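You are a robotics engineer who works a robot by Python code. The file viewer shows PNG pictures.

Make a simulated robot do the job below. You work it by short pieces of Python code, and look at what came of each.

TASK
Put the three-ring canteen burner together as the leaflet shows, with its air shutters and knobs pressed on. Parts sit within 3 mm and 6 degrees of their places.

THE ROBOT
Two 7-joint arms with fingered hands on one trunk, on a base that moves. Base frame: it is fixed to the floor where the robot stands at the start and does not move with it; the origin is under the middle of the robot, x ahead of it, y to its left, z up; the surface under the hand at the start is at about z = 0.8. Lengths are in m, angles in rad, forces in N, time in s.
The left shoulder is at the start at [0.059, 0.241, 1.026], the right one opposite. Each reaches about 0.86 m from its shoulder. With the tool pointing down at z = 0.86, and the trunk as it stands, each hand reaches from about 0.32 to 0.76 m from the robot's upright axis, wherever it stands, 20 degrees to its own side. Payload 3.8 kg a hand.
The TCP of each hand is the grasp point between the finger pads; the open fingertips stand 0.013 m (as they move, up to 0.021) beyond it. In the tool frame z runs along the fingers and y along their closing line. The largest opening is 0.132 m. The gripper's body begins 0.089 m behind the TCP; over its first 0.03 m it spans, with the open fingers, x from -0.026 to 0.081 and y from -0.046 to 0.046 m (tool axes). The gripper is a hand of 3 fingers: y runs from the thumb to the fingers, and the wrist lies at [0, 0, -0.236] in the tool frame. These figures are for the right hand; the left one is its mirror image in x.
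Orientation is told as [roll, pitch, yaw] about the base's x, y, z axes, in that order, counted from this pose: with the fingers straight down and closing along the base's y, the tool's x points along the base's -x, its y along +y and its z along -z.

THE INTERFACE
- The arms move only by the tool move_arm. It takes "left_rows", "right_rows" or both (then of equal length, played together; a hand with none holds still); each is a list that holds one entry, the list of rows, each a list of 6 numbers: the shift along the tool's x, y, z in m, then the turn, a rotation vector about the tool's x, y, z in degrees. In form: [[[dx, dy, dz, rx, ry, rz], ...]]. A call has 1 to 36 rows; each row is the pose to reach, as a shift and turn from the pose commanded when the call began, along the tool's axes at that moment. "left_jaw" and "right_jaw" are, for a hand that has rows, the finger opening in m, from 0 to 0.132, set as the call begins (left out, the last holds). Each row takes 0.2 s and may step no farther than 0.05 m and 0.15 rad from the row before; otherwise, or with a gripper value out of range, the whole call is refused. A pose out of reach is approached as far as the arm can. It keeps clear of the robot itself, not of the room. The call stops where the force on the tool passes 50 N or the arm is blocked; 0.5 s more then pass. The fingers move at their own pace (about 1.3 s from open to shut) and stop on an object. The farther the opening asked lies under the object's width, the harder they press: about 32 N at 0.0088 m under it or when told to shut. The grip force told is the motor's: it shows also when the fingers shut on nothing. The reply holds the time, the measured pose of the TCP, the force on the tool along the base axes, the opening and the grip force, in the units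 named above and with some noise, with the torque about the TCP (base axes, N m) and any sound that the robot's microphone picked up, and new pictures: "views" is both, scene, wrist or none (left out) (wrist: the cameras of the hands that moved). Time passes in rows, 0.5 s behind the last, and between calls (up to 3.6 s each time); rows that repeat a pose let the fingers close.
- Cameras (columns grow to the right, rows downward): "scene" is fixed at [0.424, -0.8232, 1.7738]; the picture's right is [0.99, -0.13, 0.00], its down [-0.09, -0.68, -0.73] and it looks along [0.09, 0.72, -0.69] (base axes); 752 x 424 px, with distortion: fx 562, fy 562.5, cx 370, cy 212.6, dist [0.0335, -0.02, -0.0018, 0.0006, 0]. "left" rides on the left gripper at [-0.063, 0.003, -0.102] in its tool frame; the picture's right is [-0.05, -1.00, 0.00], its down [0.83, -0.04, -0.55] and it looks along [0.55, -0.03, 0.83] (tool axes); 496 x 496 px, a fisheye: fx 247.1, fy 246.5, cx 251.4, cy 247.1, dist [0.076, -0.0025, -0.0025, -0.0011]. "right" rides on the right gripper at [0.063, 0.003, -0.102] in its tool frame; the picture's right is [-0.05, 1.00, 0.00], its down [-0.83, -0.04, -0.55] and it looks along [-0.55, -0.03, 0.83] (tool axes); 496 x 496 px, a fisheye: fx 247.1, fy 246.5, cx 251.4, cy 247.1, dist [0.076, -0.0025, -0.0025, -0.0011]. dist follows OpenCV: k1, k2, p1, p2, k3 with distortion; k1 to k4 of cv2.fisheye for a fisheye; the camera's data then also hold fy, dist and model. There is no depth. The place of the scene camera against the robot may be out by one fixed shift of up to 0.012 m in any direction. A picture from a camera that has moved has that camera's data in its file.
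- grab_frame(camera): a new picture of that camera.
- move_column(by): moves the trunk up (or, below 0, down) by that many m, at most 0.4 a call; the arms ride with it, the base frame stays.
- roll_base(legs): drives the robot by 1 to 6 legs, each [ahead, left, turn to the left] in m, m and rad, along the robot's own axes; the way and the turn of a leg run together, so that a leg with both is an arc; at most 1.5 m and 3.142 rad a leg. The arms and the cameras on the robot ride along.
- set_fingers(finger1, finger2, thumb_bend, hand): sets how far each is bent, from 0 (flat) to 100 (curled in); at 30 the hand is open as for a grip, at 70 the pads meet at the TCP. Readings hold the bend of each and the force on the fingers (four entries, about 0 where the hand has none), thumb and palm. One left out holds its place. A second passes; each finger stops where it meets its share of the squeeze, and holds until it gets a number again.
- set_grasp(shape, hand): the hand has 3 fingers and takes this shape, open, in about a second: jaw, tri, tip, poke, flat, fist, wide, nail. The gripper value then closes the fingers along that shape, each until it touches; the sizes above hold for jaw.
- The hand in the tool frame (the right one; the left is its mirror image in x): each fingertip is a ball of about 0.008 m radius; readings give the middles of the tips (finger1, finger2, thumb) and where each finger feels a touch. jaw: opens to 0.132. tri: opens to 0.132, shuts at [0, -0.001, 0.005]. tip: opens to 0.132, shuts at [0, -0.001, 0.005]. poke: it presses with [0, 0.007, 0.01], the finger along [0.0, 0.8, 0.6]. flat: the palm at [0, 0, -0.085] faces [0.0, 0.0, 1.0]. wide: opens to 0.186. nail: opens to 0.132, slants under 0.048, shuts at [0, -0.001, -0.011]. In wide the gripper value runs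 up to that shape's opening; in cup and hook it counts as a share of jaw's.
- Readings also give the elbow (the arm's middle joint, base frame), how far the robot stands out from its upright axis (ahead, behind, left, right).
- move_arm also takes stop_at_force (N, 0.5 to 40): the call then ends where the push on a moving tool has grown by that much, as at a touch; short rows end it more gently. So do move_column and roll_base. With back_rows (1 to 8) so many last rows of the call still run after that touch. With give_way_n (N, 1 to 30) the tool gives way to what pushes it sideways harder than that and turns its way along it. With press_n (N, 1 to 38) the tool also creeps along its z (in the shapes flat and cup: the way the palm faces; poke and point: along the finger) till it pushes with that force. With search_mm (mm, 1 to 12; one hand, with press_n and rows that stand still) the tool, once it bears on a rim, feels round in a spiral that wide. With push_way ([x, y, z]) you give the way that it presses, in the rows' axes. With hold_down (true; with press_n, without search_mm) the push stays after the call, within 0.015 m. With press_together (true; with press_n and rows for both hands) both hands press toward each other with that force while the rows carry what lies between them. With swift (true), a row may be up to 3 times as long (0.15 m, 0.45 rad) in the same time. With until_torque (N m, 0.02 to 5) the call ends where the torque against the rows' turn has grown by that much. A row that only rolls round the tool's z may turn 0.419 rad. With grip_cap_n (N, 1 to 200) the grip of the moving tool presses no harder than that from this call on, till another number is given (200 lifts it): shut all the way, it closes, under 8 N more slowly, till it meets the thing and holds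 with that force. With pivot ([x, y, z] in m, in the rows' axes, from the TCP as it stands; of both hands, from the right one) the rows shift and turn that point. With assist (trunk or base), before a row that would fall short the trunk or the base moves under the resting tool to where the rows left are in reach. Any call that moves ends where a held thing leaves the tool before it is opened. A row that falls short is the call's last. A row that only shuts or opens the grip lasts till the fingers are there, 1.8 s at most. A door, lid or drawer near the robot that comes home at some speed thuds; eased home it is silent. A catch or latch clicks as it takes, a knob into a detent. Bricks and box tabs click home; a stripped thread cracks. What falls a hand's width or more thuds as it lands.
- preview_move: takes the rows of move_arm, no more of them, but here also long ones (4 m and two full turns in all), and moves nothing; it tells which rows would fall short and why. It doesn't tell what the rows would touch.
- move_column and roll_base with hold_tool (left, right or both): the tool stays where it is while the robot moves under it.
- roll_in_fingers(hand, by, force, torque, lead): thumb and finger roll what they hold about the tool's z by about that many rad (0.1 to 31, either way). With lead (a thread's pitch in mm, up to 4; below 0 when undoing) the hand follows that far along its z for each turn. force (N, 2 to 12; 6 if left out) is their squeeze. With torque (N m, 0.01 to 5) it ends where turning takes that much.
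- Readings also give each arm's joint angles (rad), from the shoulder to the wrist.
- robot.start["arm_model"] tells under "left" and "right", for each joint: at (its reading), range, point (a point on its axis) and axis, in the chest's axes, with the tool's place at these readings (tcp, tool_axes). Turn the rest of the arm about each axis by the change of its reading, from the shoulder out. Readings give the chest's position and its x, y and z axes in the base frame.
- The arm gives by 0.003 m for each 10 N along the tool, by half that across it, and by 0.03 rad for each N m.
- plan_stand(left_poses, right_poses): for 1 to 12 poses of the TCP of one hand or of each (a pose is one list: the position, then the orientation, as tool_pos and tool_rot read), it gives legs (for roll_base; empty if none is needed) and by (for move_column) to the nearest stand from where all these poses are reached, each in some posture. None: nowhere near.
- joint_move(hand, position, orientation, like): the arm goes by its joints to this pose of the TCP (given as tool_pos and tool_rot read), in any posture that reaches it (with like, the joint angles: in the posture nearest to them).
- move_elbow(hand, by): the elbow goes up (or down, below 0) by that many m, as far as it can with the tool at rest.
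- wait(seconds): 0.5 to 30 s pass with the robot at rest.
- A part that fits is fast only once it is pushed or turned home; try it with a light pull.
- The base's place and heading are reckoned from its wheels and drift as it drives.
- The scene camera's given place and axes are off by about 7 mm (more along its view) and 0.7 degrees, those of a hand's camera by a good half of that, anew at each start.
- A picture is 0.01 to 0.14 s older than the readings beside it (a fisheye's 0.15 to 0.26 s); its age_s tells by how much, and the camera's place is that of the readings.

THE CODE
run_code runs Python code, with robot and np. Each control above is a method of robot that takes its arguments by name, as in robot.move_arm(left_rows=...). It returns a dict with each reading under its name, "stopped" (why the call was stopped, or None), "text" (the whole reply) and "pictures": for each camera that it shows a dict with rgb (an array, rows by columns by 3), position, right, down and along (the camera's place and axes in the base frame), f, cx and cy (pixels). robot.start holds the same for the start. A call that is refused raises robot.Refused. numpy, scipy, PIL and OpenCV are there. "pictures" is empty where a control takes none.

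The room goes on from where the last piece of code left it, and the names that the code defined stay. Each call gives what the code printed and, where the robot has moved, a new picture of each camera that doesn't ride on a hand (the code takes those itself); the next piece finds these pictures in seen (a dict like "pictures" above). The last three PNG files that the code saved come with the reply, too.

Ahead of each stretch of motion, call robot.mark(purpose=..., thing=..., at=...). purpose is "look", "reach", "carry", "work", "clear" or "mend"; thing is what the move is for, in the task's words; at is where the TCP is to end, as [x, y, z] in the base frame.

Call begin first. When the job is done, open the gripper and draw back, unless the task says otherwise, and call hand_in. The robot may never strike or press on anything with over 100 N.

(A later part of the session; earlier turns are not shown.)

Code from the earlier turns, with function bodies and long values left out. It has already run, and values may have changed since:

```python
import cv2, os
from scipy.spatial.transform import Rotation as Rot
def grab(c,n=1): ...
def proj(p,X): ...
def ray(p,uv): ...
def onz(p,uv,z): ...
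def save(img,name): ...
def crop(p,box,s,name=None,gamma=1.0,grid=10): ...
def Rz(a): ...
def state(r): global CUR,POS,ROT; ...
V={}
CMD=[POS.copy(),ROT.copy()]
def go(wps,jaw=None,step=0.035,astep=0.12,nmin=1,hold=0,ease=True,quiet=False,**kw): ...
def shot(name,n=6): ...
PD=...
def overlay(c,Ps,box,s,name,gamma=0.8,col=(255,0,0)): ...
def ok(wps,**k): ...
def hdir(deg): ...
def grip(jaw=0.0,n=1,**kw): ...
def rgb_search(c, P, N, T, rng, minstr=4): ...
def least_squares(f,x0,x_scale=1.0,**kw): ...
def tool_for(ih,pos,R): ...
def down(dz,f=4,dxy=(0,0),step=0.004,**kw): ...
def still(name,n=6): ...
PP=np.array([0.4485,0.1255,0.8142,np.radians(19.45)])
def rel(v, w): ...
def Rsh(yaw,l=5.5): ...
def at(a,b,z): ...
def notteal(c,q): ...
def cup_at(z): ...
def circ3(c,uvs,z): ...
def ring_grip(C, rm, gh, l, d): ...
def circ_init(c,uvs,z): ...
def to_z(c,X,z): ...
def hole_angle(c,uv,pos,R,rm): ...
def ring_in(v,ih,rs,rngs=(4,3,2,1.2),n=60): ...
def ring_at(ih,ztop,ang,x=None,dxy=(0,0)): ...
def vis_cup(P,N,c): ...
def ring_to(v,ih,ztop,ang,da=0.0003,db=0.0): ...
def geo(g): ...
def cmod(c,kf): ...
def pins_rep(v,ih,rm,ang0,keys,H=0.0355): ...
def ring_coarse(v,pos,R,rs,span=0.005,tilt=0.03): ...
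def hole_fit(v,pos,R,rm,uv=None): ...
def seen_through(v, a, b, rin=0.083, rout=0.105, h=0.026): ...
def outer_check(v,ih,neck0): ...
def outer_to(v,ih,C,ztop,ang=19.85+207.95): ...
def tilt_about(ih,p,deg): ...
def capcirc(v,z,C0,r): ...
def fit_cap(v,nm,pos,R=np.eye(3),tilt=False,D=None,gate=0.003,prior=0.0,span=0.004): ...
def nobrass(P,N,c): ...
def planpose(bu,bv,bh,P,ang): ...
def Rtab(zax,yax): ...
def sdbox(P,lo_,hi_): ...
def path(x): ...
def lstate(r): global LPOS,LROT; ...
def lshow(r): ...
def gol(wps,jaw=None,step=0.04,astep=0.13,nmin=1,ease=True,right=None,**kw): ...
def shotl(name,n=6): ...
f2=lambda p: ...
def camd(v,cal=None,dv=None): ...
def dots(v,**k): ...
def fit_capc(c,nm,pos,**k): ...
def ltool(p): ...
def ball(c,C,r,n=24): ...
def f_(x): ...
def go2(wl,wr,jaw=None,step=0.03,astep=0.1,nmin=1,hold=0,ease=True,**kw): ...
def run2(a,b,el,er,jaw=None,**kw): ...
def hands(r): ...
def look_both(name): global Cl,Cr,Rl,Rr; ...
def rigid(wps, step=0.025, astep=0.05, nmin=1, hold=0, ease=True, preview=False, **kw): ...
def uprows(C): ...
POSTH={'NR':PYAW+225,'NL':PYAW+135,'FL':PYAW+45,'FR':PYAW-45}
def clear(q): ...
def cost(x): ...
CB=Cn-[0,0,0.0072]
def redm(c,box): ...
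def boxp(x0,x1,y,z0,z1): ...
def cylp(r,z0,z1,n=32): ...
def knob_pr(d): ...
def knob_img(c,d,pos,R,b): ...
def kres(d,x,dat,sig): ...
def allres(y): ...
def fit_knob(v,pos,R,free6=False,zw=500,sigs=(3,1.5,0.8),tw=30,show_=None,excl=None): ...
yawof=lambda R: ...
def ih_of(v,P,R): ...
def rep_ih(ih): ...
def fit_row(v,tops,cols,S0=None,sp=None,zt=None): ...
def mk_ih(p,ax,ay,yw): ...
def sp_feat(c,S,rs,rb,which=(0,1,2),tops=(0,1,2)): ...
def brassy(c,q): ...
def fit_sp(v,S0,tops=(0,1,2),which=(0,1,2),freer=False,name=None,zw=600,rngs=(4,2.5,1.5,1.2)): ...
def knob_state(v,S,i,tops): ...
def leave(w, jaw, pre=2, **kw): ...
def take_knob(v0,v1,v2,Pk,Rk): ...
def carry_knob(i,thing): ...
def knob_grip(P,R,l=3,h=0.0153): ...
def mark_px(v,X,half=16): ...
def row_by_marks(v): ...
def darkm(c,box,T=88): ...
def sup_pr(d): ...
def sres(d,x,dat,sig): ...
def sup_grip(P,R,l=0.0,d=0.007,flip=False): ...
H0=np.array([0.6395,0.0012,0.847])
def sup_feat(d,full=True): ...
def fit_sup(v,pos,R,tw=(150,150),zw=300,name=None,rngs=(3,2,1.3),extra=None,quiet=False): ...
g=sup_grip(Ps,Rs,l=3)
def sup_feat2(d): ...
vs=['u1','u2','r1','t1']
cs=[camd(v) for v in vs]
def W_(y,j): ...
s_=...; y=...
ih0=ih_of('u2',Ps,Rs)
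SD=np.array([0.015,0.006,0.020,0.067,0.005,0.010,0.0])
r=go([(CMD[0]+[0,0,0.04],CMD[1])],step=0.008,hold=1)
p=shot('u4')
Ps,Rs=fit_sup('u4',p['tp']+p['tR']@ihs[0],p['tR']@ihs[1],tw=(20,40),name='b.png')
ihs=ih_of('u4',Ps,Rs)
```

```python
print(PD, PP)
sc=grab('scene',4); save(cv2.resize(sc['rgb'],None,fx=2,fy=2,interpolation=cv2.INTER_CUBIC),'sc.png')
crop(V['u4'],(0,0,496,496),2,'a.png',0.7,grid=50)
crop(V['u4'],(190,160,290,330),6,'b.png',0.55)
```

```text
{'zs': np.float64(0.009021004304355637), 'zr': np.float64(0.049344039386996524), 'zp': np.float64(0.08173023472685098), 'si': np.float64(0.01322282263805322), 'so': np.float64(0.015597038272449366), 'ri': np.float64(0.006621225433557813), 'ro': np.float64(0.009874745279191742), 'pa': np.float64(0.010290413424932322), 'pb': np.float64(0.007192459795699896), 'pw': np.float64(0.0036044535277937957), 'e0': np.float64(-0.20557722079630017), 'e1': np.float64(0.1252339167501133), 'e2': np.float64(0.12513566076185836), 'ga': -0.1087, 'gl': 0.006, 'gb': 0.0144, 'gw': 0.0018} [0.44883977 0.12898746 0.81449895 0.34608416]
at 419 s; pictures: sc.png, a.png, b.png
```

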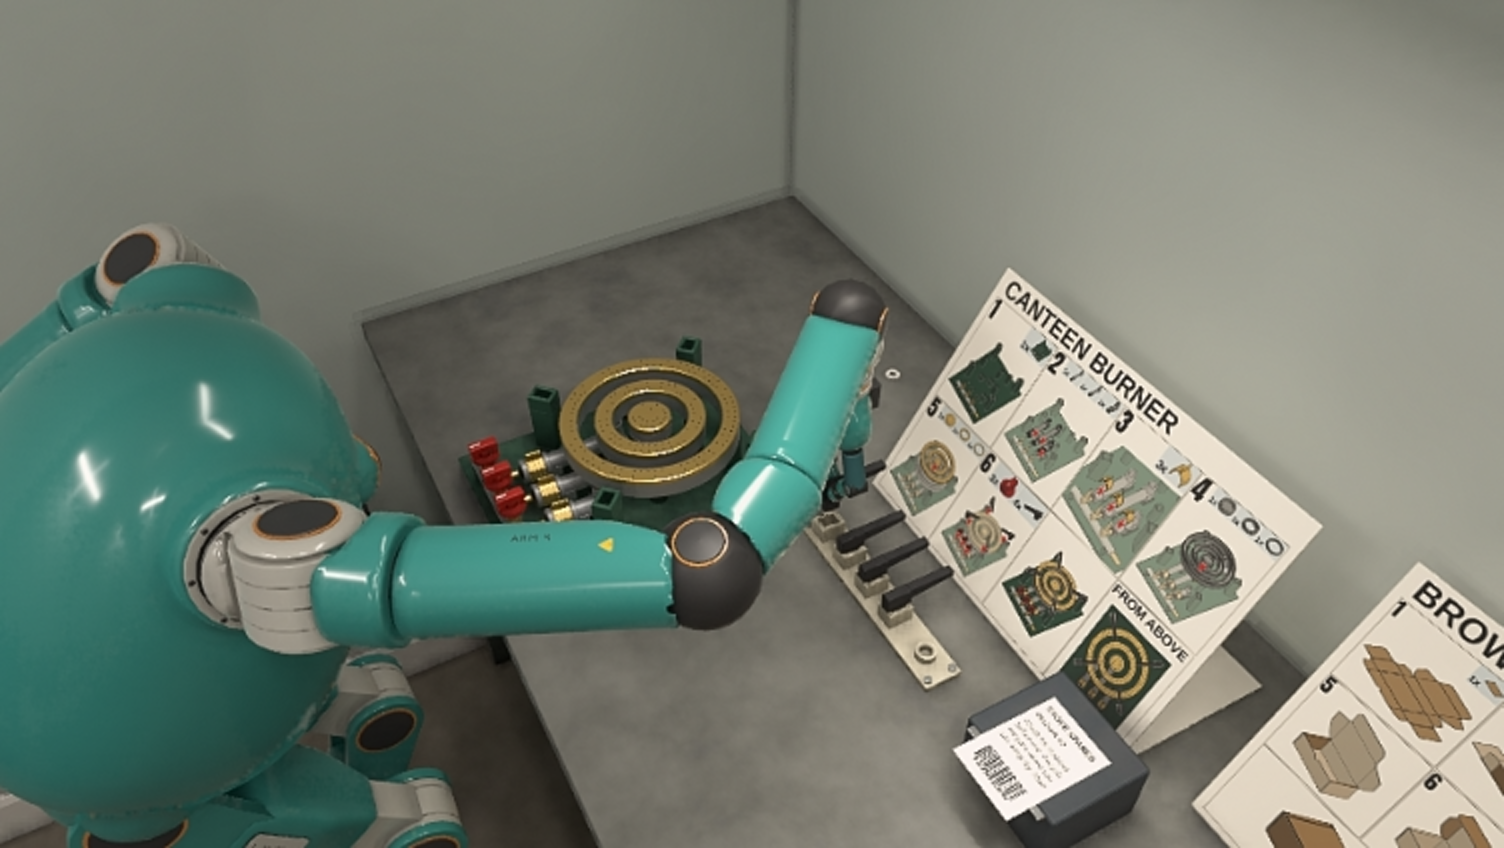

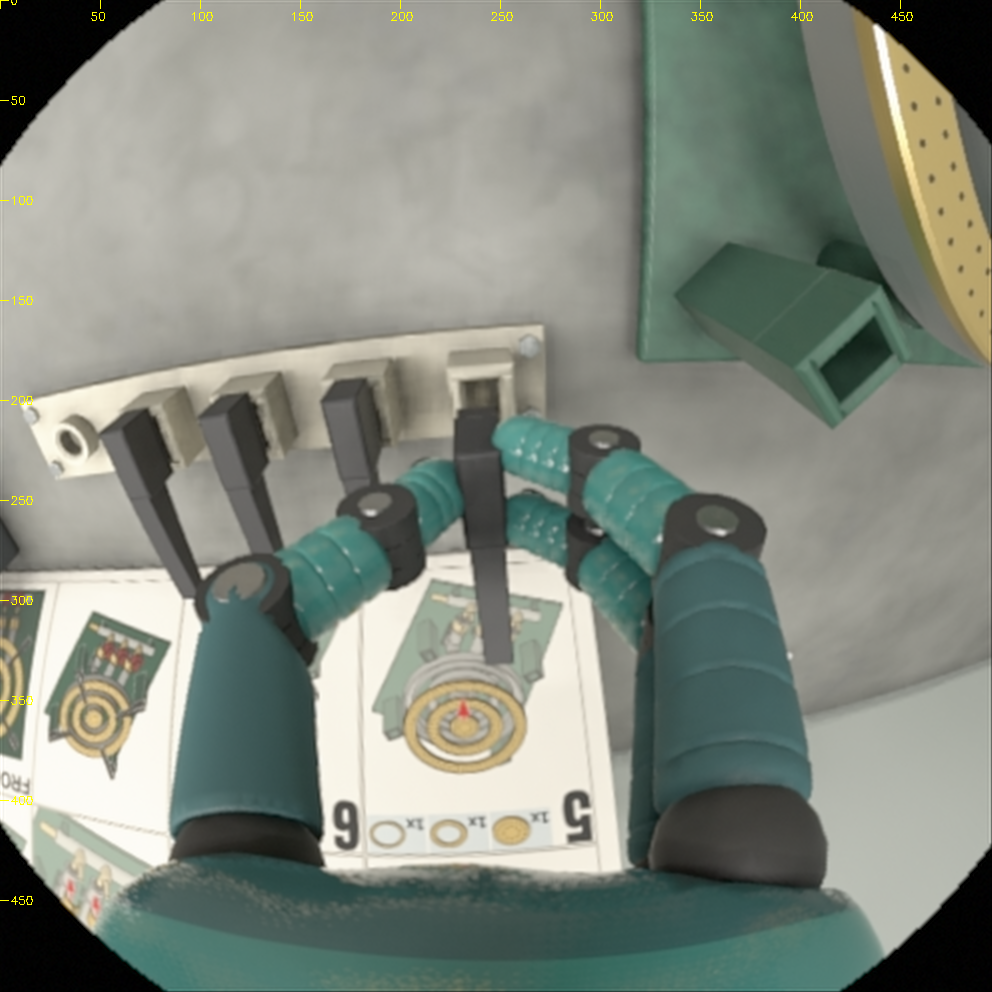

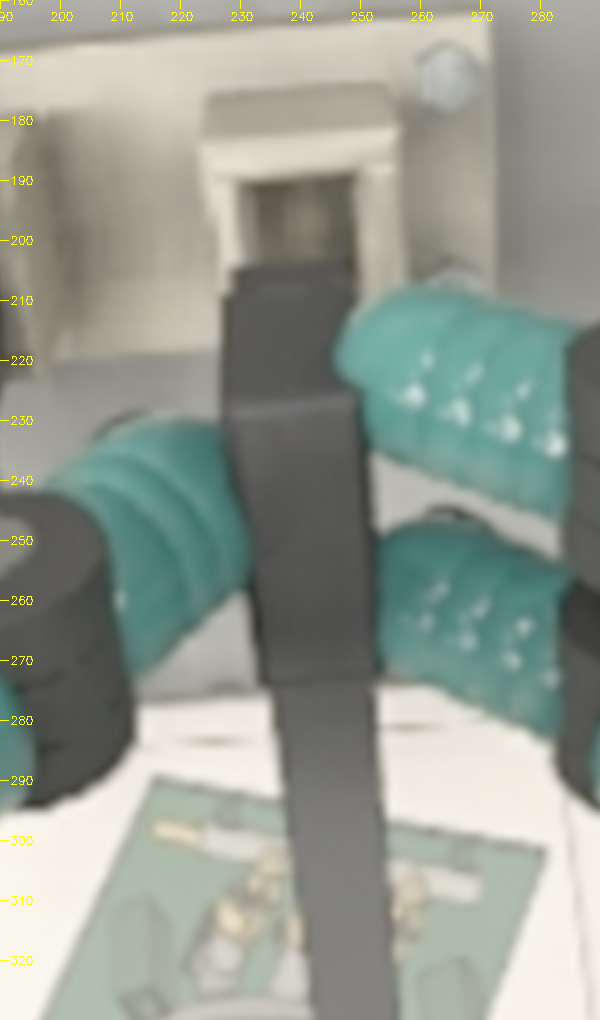

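```python
c=camd('u4'); p=V['u4']; P=p['tp']+p['tR']@ihs[0]; R=p['tR']@ihs[1]
print(P,yawof(R),R[2])
for uv in [(228.5,204.5),(249,202.7),(227,209),(250,207)]:
    r=ray(c,uv)[0]@R; o=(c['position']-P)@R
    print(uv,[((o+r*(z-o[2])/r[2])*1000).round(1) for z in (-0.02,-0.03,-0.035,-0.04,-0.045)])
# socket
for z in (0.8295,0.825):
  for uv in [(229.5,190.3),(249.5,188.5),(223.3,183.5),(256.5,181.3)]:
    print(z,uv,(((onz(c,uv,z)-P)@R)*1000).round(1))
print(CUR['right_fingertips'], CUR['right_joints'] if 'right_joints' in CUR else CUR.keys())
```

```text
[ 6.37881115e-01 -1.36677204e-04  8.90589594e-01] 19.957361441568985 [-0.01978712 -0.00477484  0.99979281]
(228.5, 204.5) [array([-17.5,  -5. , -20. ]), array([-13. ,  -5.6, -30. ]), array([-10.7,  -6. , -35. ]), array([ -8.4,  -6.3, -40. ]), array([ -6.2,  -6.6, -45. ])]
(249, 202.7) [array([-17.6,   6. , -20. ]), array([-13. ,   6.2, -30. ]), array([-10.8,   6.4, -35. ]), array([ -8.5,   6.5, -40. ]), array([ -6.3,   6.6, -45. ])]
(227, 209) [array([-14.9,  -6. , -20. ]), array([-10.2,  -6.8, -30. ]), array([ -7.8,  -7.2, -35. ]), array([ -5.4,  -7.6, -40. ]), array([ -3.1,  -7.9, -45. ])]
(250, 207) [array([-15. ,   6.4, -20. ]), array([-10.3,   6.6, -30. ]), array([ -7.9,   6.8, -35. ]), array([ -5.5,   6.9, -40. ]), array([ -3.2,   7.1, -45. ])]
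0.8295 (229.5, 190.3) [ -9.6  -5.9 -61.3]
0.8295 (249.5, 188.5) [ -9.7   8.  -61.3]
0.8295 (223.3, 183.5) [-14.9  -9.7 -61.4]
0.8295 (256.5, 181.3) [-14.6  13.1 -61.3]
0.825 (229.5, 190.3) [ -7.8  -6.2 -65.8]
0.825 (249.5, 188.5) [ -8.    8.1 -65.7]
0.825 (223.3, 183.5) [-13.3 -10.  -65.9]
0.825 (256.5, 181.3) [-13.   13.4 -65.8]
[[0.0113, 0.01, 0.0052], [-0.0126, 0.0099, 0.0052], [0.001, -0.0134, 0.0036]] dict_keys(['stopped', 'text', 'time_s', 'left_tool_pos', 'left_tool_rot', 'left_wrist_force', 'left_moment', 'left_width', 'left_grip_force', 'left_shape', 'left_bend', 'left_finger forces', 'left_fingertips', 'left_joint angles', 'left_elbow', 'right_tool_pos', 'right_tool_rot', 'right_wrist_force', 'right_moment', 'right_width', 'right_grip_force', 'right_shape', 'right_bend', 'right_finger forces', 'right_fingertips', 'right_touch', 'right_joint angles', 'right_elbow', "right joints allow a turn about the tool's z of", 'trunk travel left (down, up)', 'robot x, y, heading', 'stands out', 'chest position', 'chest axes', 'pictures'])
at 419 s; pictures: none, as the robot has not moved
```

```python
def post_xy(k): return (CB+0.135*hdir(POSTH[k]))[:2]
def SR(y): return Rz(np.radians(y))
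PF=post_xy('FL'); yF=POSTH['FL']-180
w=[tool_for(ihs,[0.636,0.003,0.930],SR(17)),tool_for(ihs,[0.612,0.055,0.964],SR(-15)),tool_for(ihs,[0.535,0.205,0.966],SR(-92)),tool_for(ihs,[PF[0],PF[1],0.955],SR(yF))]
robot.mark(purpose='carry',thing='first pan support to the far-left post',at=[float(v) for v in w[-1][0]])
if ok(w):
    go(w); still('u5')
    crop(V['u5'],(0,0,496,496),2,'a.png',0.7,grid=50); crop(V['u5'],(195,160,285,290),8,'b.png',0.55)
    print(CUR['right_joint angles'])
```

```text
t 423.9 stop None pos [0.5088 0.2504 0.9504] rpy [   3.4   -1.2 -115.1] F [0.4, 0.6, -1.4] M [0.03, -0.02, 0.0] w 0.0093 g 25.2 q [2.272, 0.363, -1.229, 0.894, 1.614, -1.792, 1.834] elb [0.4193, -0.0211, 1.1256]
  > right joints allow a turn about the tool's z of: [1.047, -4.712]
  err mm [-0.7 -1.7 -2.2] deg [-0.09 -0.22  0.15]
F [0.5, 0.4, -1.5] M [0.05, 0.0, 0.01] w 0.0093 g 25.1
u5 tool [0.5079 0.2525 0.9504] [   3.24   -1.   -114.99] sd [0. 0. 0.]
[2.272, 0.365, -1.229, 0.895, 1.614, -1.792, 1.833]
at 424 s; pictures: scene, a.png, b.png
```

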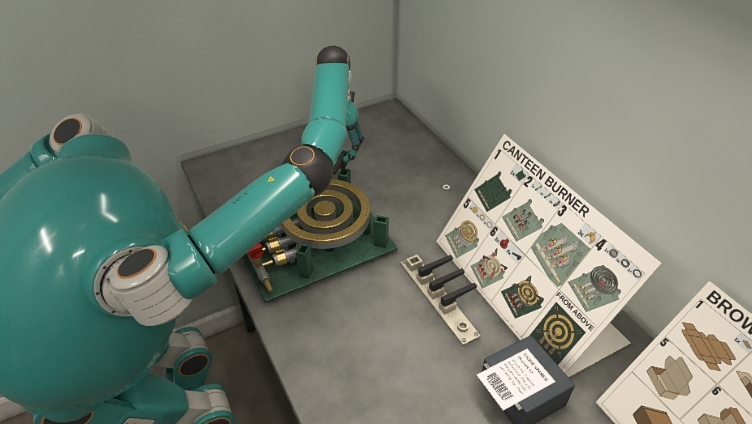

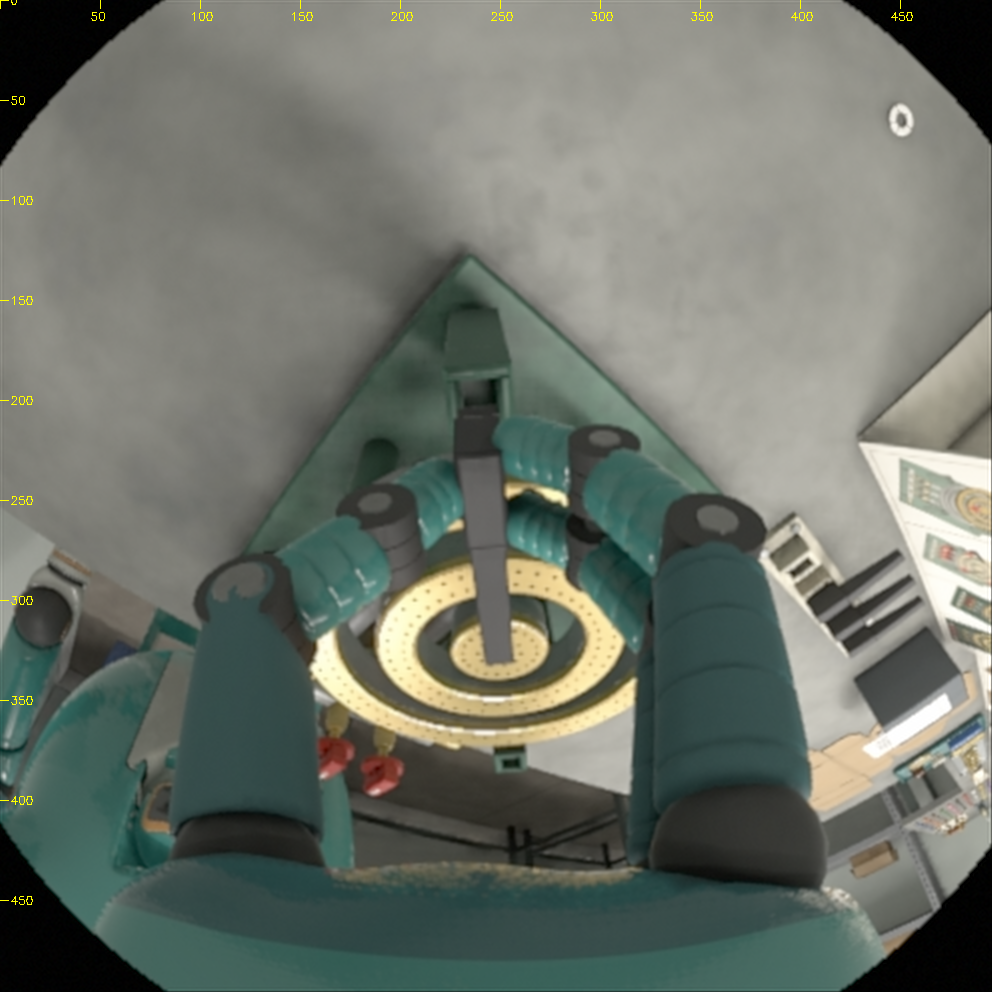

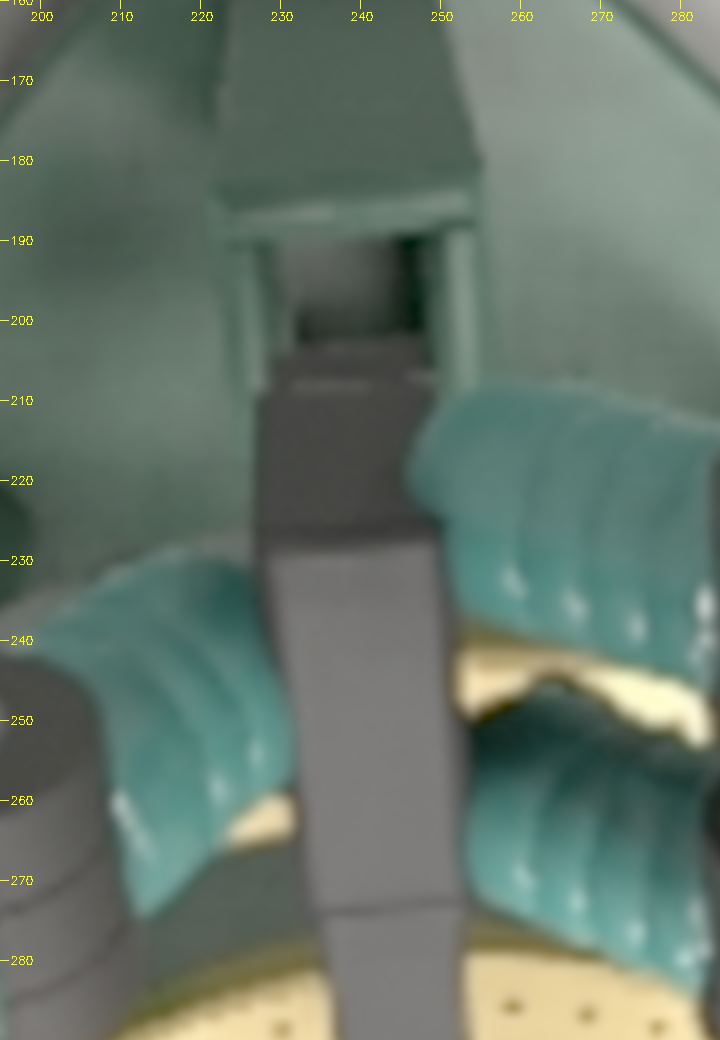

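```python
def post_feat(a=0.0103,b=0.0072,w=0.0036):
    P,N,T=[],[],[]
    for y in np.linspace(-0.005,0.005,6):
        P.append([-a,y,0]); N.append([1,0,0]); T.append([0,1,0])
    for s in (-1,1):
        for x in np.linspace(-0.0085,-0.003,4):
            P.append([x,s*b,0]); N.append([0,-s,0]); T.append([1,0,0])
    return np.array(P,float),np.array(N,float),np.array(T,float)
def rect(a,b,z=0,n=9):
    t=np.linspace(-1,1,n); return np.vstack([np.c_[t*a,np.full(n,s*b),np.full(n,z)] for s in (-1,1)]+[np.c_[np.full(n,s*a),t*b,np.full(n,z)] for s in (-1,1)])
v='u5'; p=V[v]; c=camd(v)
P,R=fit_sup(v,p['tp']+p['tR']@ihs[0],p['tR']@ihs[1],name='a.png'); rep_ih(ih_of(v,P,R)); rep_ih(ihs)
D=dots(v)
for nm in ['mid','disc']: cc=fit_cap(v,nm,np.r_[CB[:2],0.898],D=D)
Rp=SR(yF)
for uv in [(226.8,190.3),(250.3,188.7),(222.5,185.3),(254.5,183)]:
    print(uv,(((onz(c,uv,0.897)-np.r_[PF,0.897])@Rp)*1000).round(1))
print('peg',(((P+R@[0,0,-0.039])-np.r_[PF,0.897])@Rp*1000).round(1))
overlay(c,[rect(0.0103,0.0072)@Rp.T+np.r_[PF,0.897],rect(0.0139,0.0108)@Rp.T+np.r_[PF,0.897],rect(0.009,0.0063,-0.039)@R.T+P],(210,170,270,230),14,'b.png',0.55)
```

```text
u5 support [0.5057 0.2514 0.9535] yaw -114.9 roll/pitch [-0.5 -1.3] n 38 mad 0.22
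   ih [-2.  -1.4 -3.2] axis [-2.3  3.7] yaw -0.0
   ih [-1.3 -1.5 -2.5] axis [-1.2  3.2] yaw 0.0
u5 mid [0.4497 0.1304 0.8968] tilt [-0. -0.] n 46 / 47 mad 0.188
u5 disc [0.4485 0.1306 0.8965] tilt [ 0. -0.] n 9 / 11 mad 0.097
(226.8, 190.3) [-11.8  -9.    0. ]
(250.3, 188.7) [-11.6   6.8   0. ]
(222.5, 185.3) [-15.6 -11.5   0. ]
(254.5, 183) [-15.4   9.8   0. ]
peg [ 0.1 -1.8 17.5]
at 424 s; pictures: a.png, b.png
```

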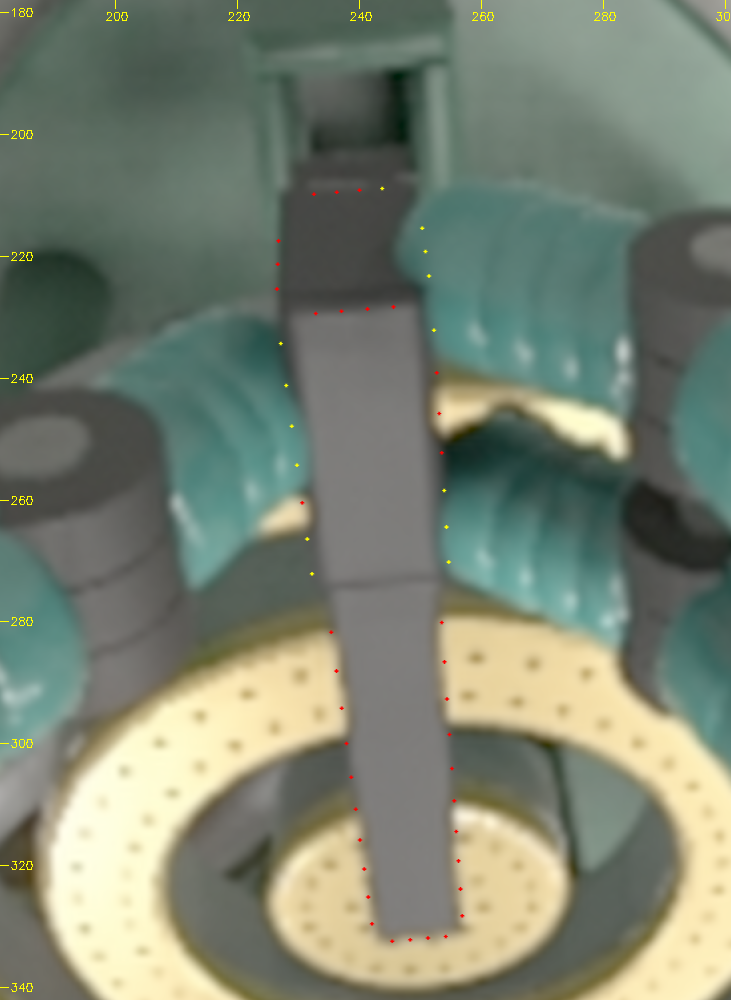

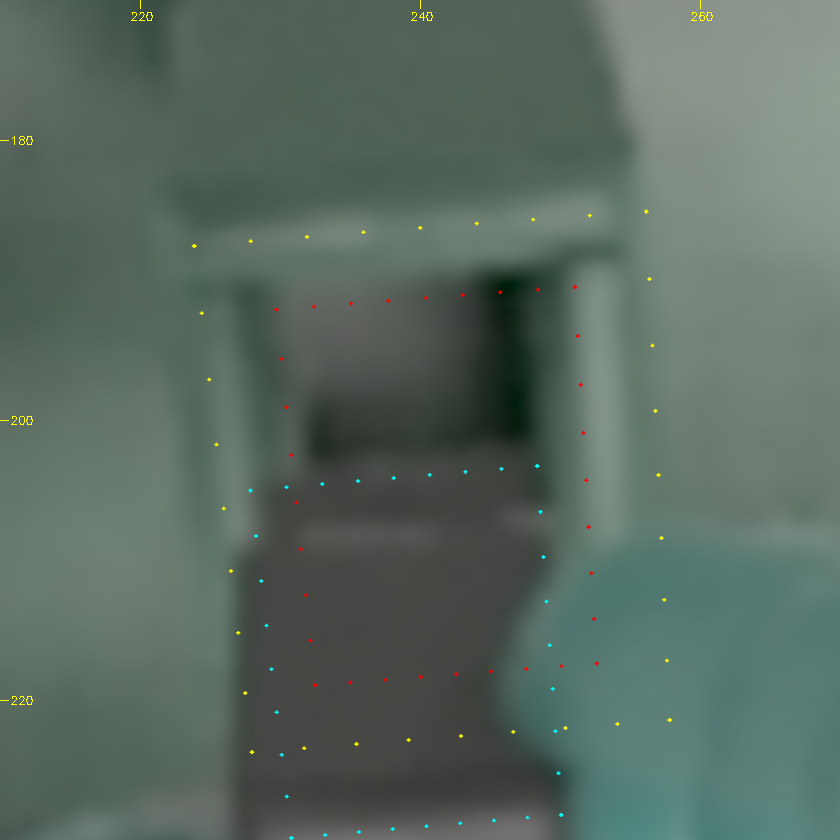

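```python
i2=ih_of(v,P,R)
def ih_avg(a,b): return ((a[0]+b[0])/2,Rot.from_matrix([a[1],b[1]]).mean().as_matrix())
ihs=ih_avg(ihs,i2); rep_ih(ihs)
H=np.r_[PF,0.896]+Rp@[-0.0009,-0.0010,0]
w=[rel(v,tool_for(ihs,H+[0,0,0.039+0.004],Rp))]
go(w,step=0.006,nmin=3,hold=2); shot('u6')
def chk(v,H,Rp,name='b.png'):
    p=V[v]; c=camd(v); P=p['tp']+p['tR']@ihs[0]; R=p['tR']@ihs[1]
    print('peg vs hole',(((P+R@[0,0,-0.039])-H)@Rp*1000).round(1),'head',((P-H)@Rp*1000).round(1),'rot',np.degrees(Rot.from_matrix(Rp.T@R).as_rotvec()).round(1))
    u=proj(c,P+R@[-0.015,0,-0.02]); b=(int(u[0])-30,int(u[1])-30,int(u[0])+30,int(u[1])+25)
    overlay(c,[rect(0.0103,0.0072)@Rp.T+H,rect(0.0139,0.0108)@Rp.T+H,rect(0.009,0.0063,-0.039)@R.T+P],b,14,name,0.55)
    return P,R
chk('u6',H,Rp); crop(V['u6'],(210,175,270,230),14,'a.png',0.55);
```

```text
ih [-1.6 -1.4 -2.8] axis [-1.8  3.4] yaw -0.0
t 425.4 stop None pos [0.5097 0.2534 0.9357] rpy [   3.7   -2.1 -115.5] F [0.8, 0.2, -1.0] M [0.03, -0.02, -0.01] w 0.0093 g 24.9 q [2.253, 0.344, -1.239, 0.871, 1.6, -1.785, 1.829] elb [0.4208, -0.0146, 1.123]
  > right joints allow a turn about the tool's z of: [1.047, -4.712]
  err mm [-0.9  0.2 -2.7] deg [-0.19 -0.18  0.01]
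u6 tool [0.509  0.2533 0.9348] [   3.58   -1.89 -115.57] sd [0. 0. 0.]
peg vs hole [0.4 0.1 2.6] head [ 0.3  0.  41.6] rot [ 0.1 -0.1 -0.3]
at 425 s; pictures: scene, b.png, a.png
```

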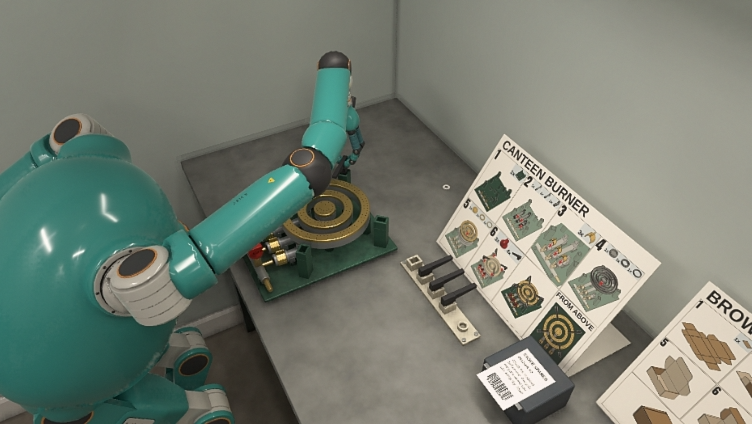

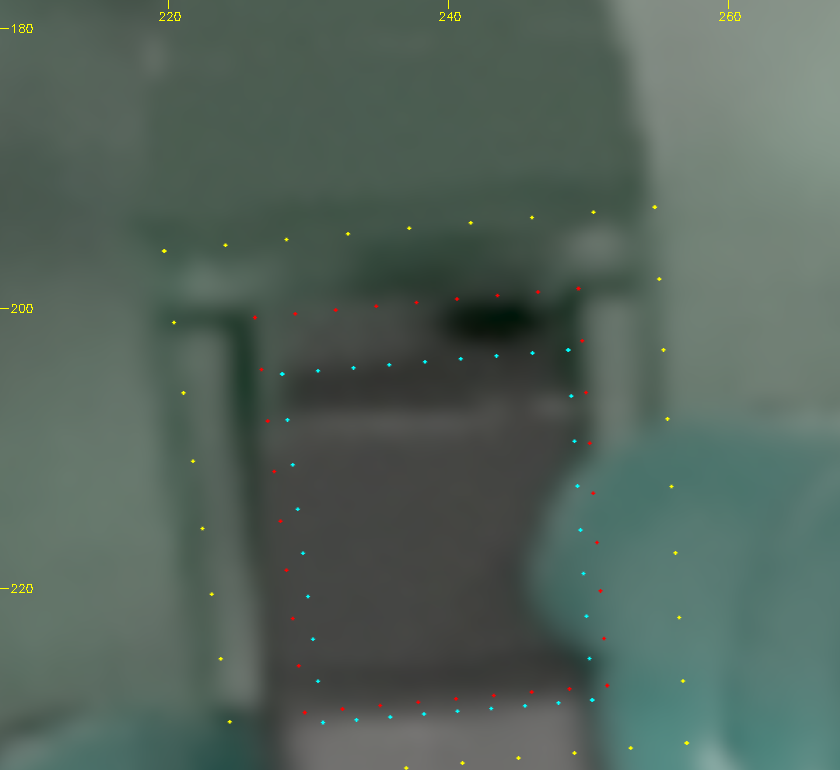

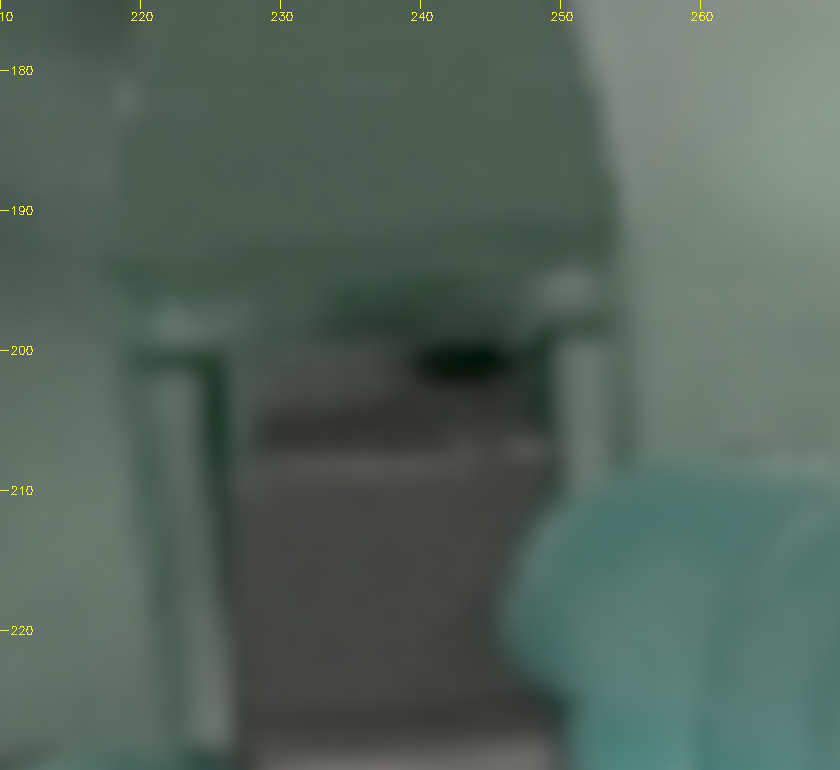

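```python
d=Rp@[-0.0004,-0.0003,0]
down(0.025,5,d[:2]); still('u7'); P,R=chk('u7',H,Rp); P,R=fit_sup('u7',P,R,name='a.png'); rep_ih(ih_of('u7',P,R)); fit_cap('u7','mid',np.r_[CB[:2],0.898]);
```

```text
t 427.6 stop stopped in row 7 (right hand): the force on the tool changed by as much as was asked; the commanded pose now lies on the row's line, as far along as the tool got pos [0.5093 0.2538 0.9151] rpy [   3.7   -2.1 -115.5] F [-0.8, -0.3, 1.2] M [0.03, -0.02, -0.02] w 0.0096 g 24.8 q [2.217, 0.346, -1.241, 0.904, 1.581, -1.759, 1.848] elb [0.4225, -0.0181, 1.1079]
  > right joints allow a turn about the tool's z of: [1.047, -4.712]
  > stopped in row 7 (right hand): the force on the tool changed by as much as was asked; the commanded pose now lies on the row's line, as far along as the tool got
F [-0.2, -0.6, 1.2] M [-0.01, -0.01, -0.02] w 0.0096 g 24.8
u7 tool [0.5091 0.2536 0.9146] [   3.66   -2.02 -115.55] sd [0. 0. 0.]
peg vs hole [  0.2   0.1 -17.6] head [-0.  -0.  21.4] rot [ 0.2 -0.3 -0.3]
u7 support [0.5073 0.2536 0.9195] yaw -115.5 roll/pitch [ 0. -1.] n 36 mad 0.24
   ih [-1.  -1.2 -5. ] axis [-3.   3.6] yaw -0.2
u7 mid [0.4495 0.1302 0.8972] tilt [-0. -0.] n 51 / 55 mad 0.125
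at 428 s; pictures: scene, b.png, a.png
```

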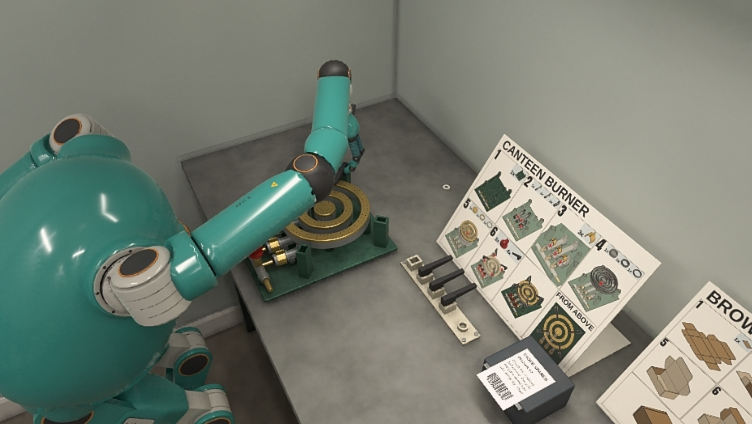

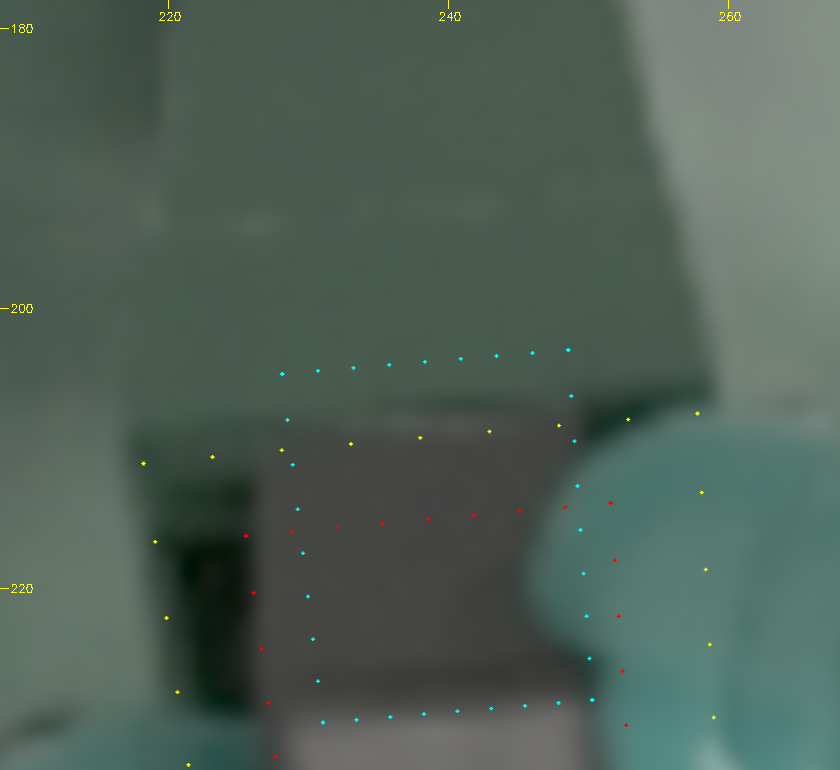

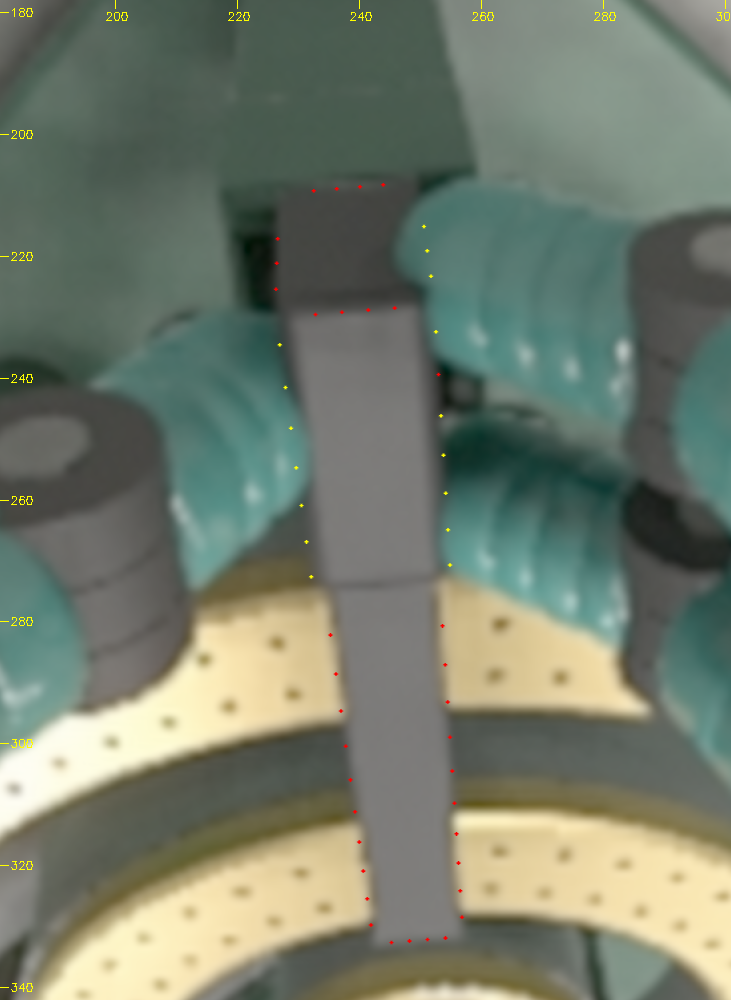

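```python
S0=np.array([0.638,0.0003,0.8495]); SL=[S0+i*0.0455*hdir(19.6-90) for i in range(4)]; print(np.round(SL,4))
Rs=SR(19.6); g1=sup_grip(SL[1],Rs,l=3)
p0,R0=CMD[0].copy(),CMD[1].copy()
w=[(p0,R0),(p0+[0,0,0.035],R0),(np.array([0.545,0.19,0.965]),Rsh(-85,3)),(np.array([0.632,0.01,0.945]),Rsh(5,3)),(g1[0]+[0,0,0.032],g1[1])]
robot.mark(purpose='reach',thing='second pan support in the rack',at=[float(v) for v in g1[0]])
r=leave(w,0.023)
if r is not None:
    still('v1'); P1,R1=fit_sup('v1',SL[1],Rs,name='b.png'); crop(V['v1'],(0,0,496,496),2,'a.png',0.7,grid=50)
```

```text
[[ 6.380e-01  3.000e-04  8.495e-01]
 [ 6.533e-01 -4.260e-02  8.495e-01]
 [ 6.685e-01 -8.540e-02  8.495e-01]
 [ 6.838e-01 -1.283e-01  8.495e-01]]
t 434.5 stop None pos [ 0.6521 -0.0418  0.8794] rpy [ 3.4  0.3 19.7] F [1.2, -0.5, -0.4] M [0.01, 0.02, 0.0] w 0.0222 g 0.1 q [1.85, 1.14, -1.082, 1.332, 1.627, -1.682, -0.929] elb [0.4723, -0.2858, 1.0758]
  > right joints allow a turn about the tool's z of: [3.84, -2.094]
F [-0.3, -0.2, 0.9] M [0.0, -0.01, -0.01] w 0.0222 g 0.0
v1 tool [ 0.652  -0.0428  0.8789] [ 3.17  0.41 19.75] sd [0. 0. 0.]
v1 support [ 0.6538 -0.0421  0.8492] yaw 19.6 roll/pitch [-0.   0.5] n 44 mad 0.12
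at 435 s; pictures: scene, b.png, a.png
```

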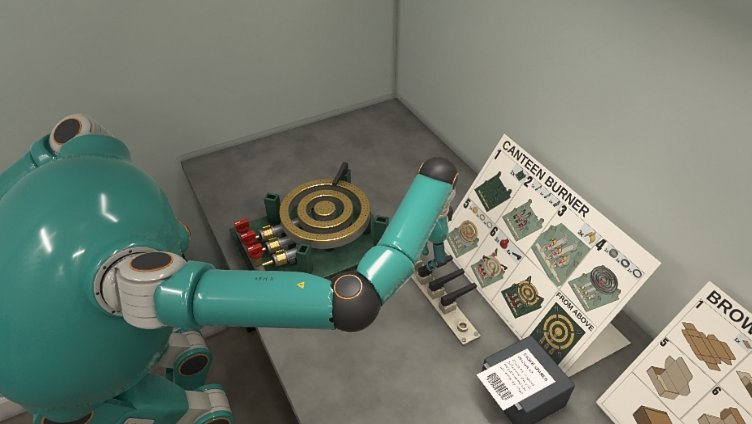

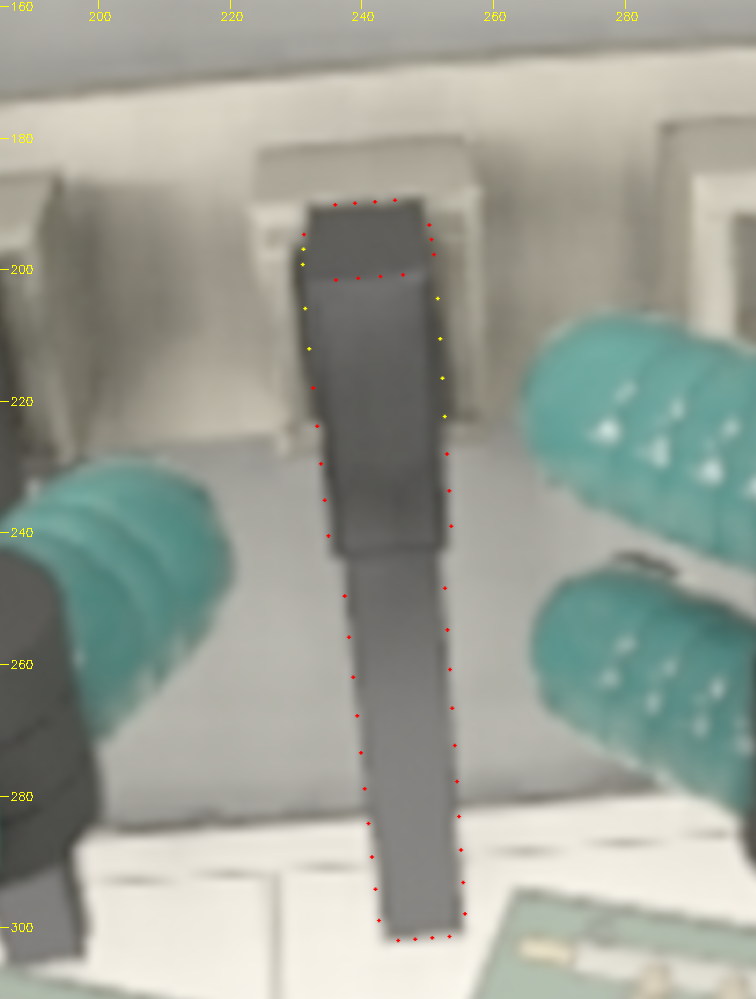

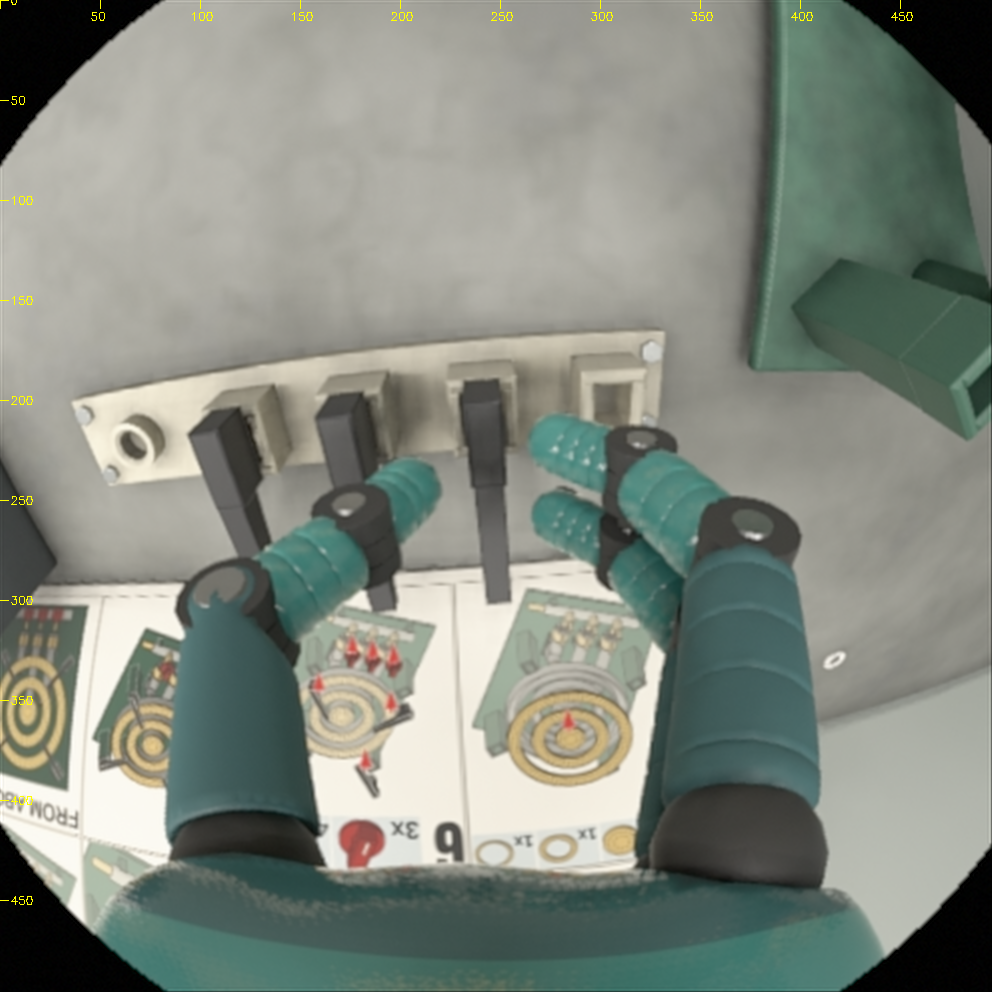

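```python
g=rel('v1',sup_grip(P1,SR(yawof(R1)),l=3))
go([g],step=0.012,nmin=3); grip(0.0,grip_cap_n=25)
shot('v2'); P,R=fit_sup('v2',P1,R1,name='b.png'); rep_ih(ih_of('v2',P,R))
```

```text
t 436.2 stop None pos [ 0.6539 -0.0417  0.8471] rpy [ 3.  -0.2 19.8] F [1.0, 0.4, -0.2] M [0.03, -0.05, 0.0] w 0.0222 g 0.0 q [1.796, 1.127, -1.089, 1.349, 1.592, -1.623, -0.92] elb [0.4703, -0.2854, 1.0577]
  > right joints allow a turn about the tool's z of: [3.84, -2.094]
  err mm [-0.5 -1.6  0.3] deg [0.06 0.27 0.35]
t 437.4 stop None pos [ 0.6542 -0.0399  0.8471] rpy [ 3.  -0.2 19.8] F [0.6, -1.0, -0.3] M [-0.02, -0.02, 0.02] w 0.0071 g 25.7 q [1.796, 1.127, -1.091, 1.347, 1.592, -1.623, -0.92] elb [0.4703, -0.2854, 1.0577]
  > right joints allow a turn about the tool's z of: [3.84, -2.094]
  tips [[0.0117, 0.0128, 0.0046], [-0.0121, 0.0121, 0.0051], [0.0001, -0.0111, 0.0042]] [9.9, 10.7, 0.0, 0.0, 22.0, 0.1]
v2 tool [ 0.6534 -0.0408  0.8467] [ 2.99 -0.09 19.68] sd [0. 0. 0.]
v2 support [ 0.654  -0.0407  0.8494] yaw 18.7 roll/pitch [-1.6  0.3] n 37 mad 0.17
   ih [-0.6 -0.1 -2.7] axis [0.2 4.5] yaw -1.0
at 437 s; pictures: scene, b.png
```

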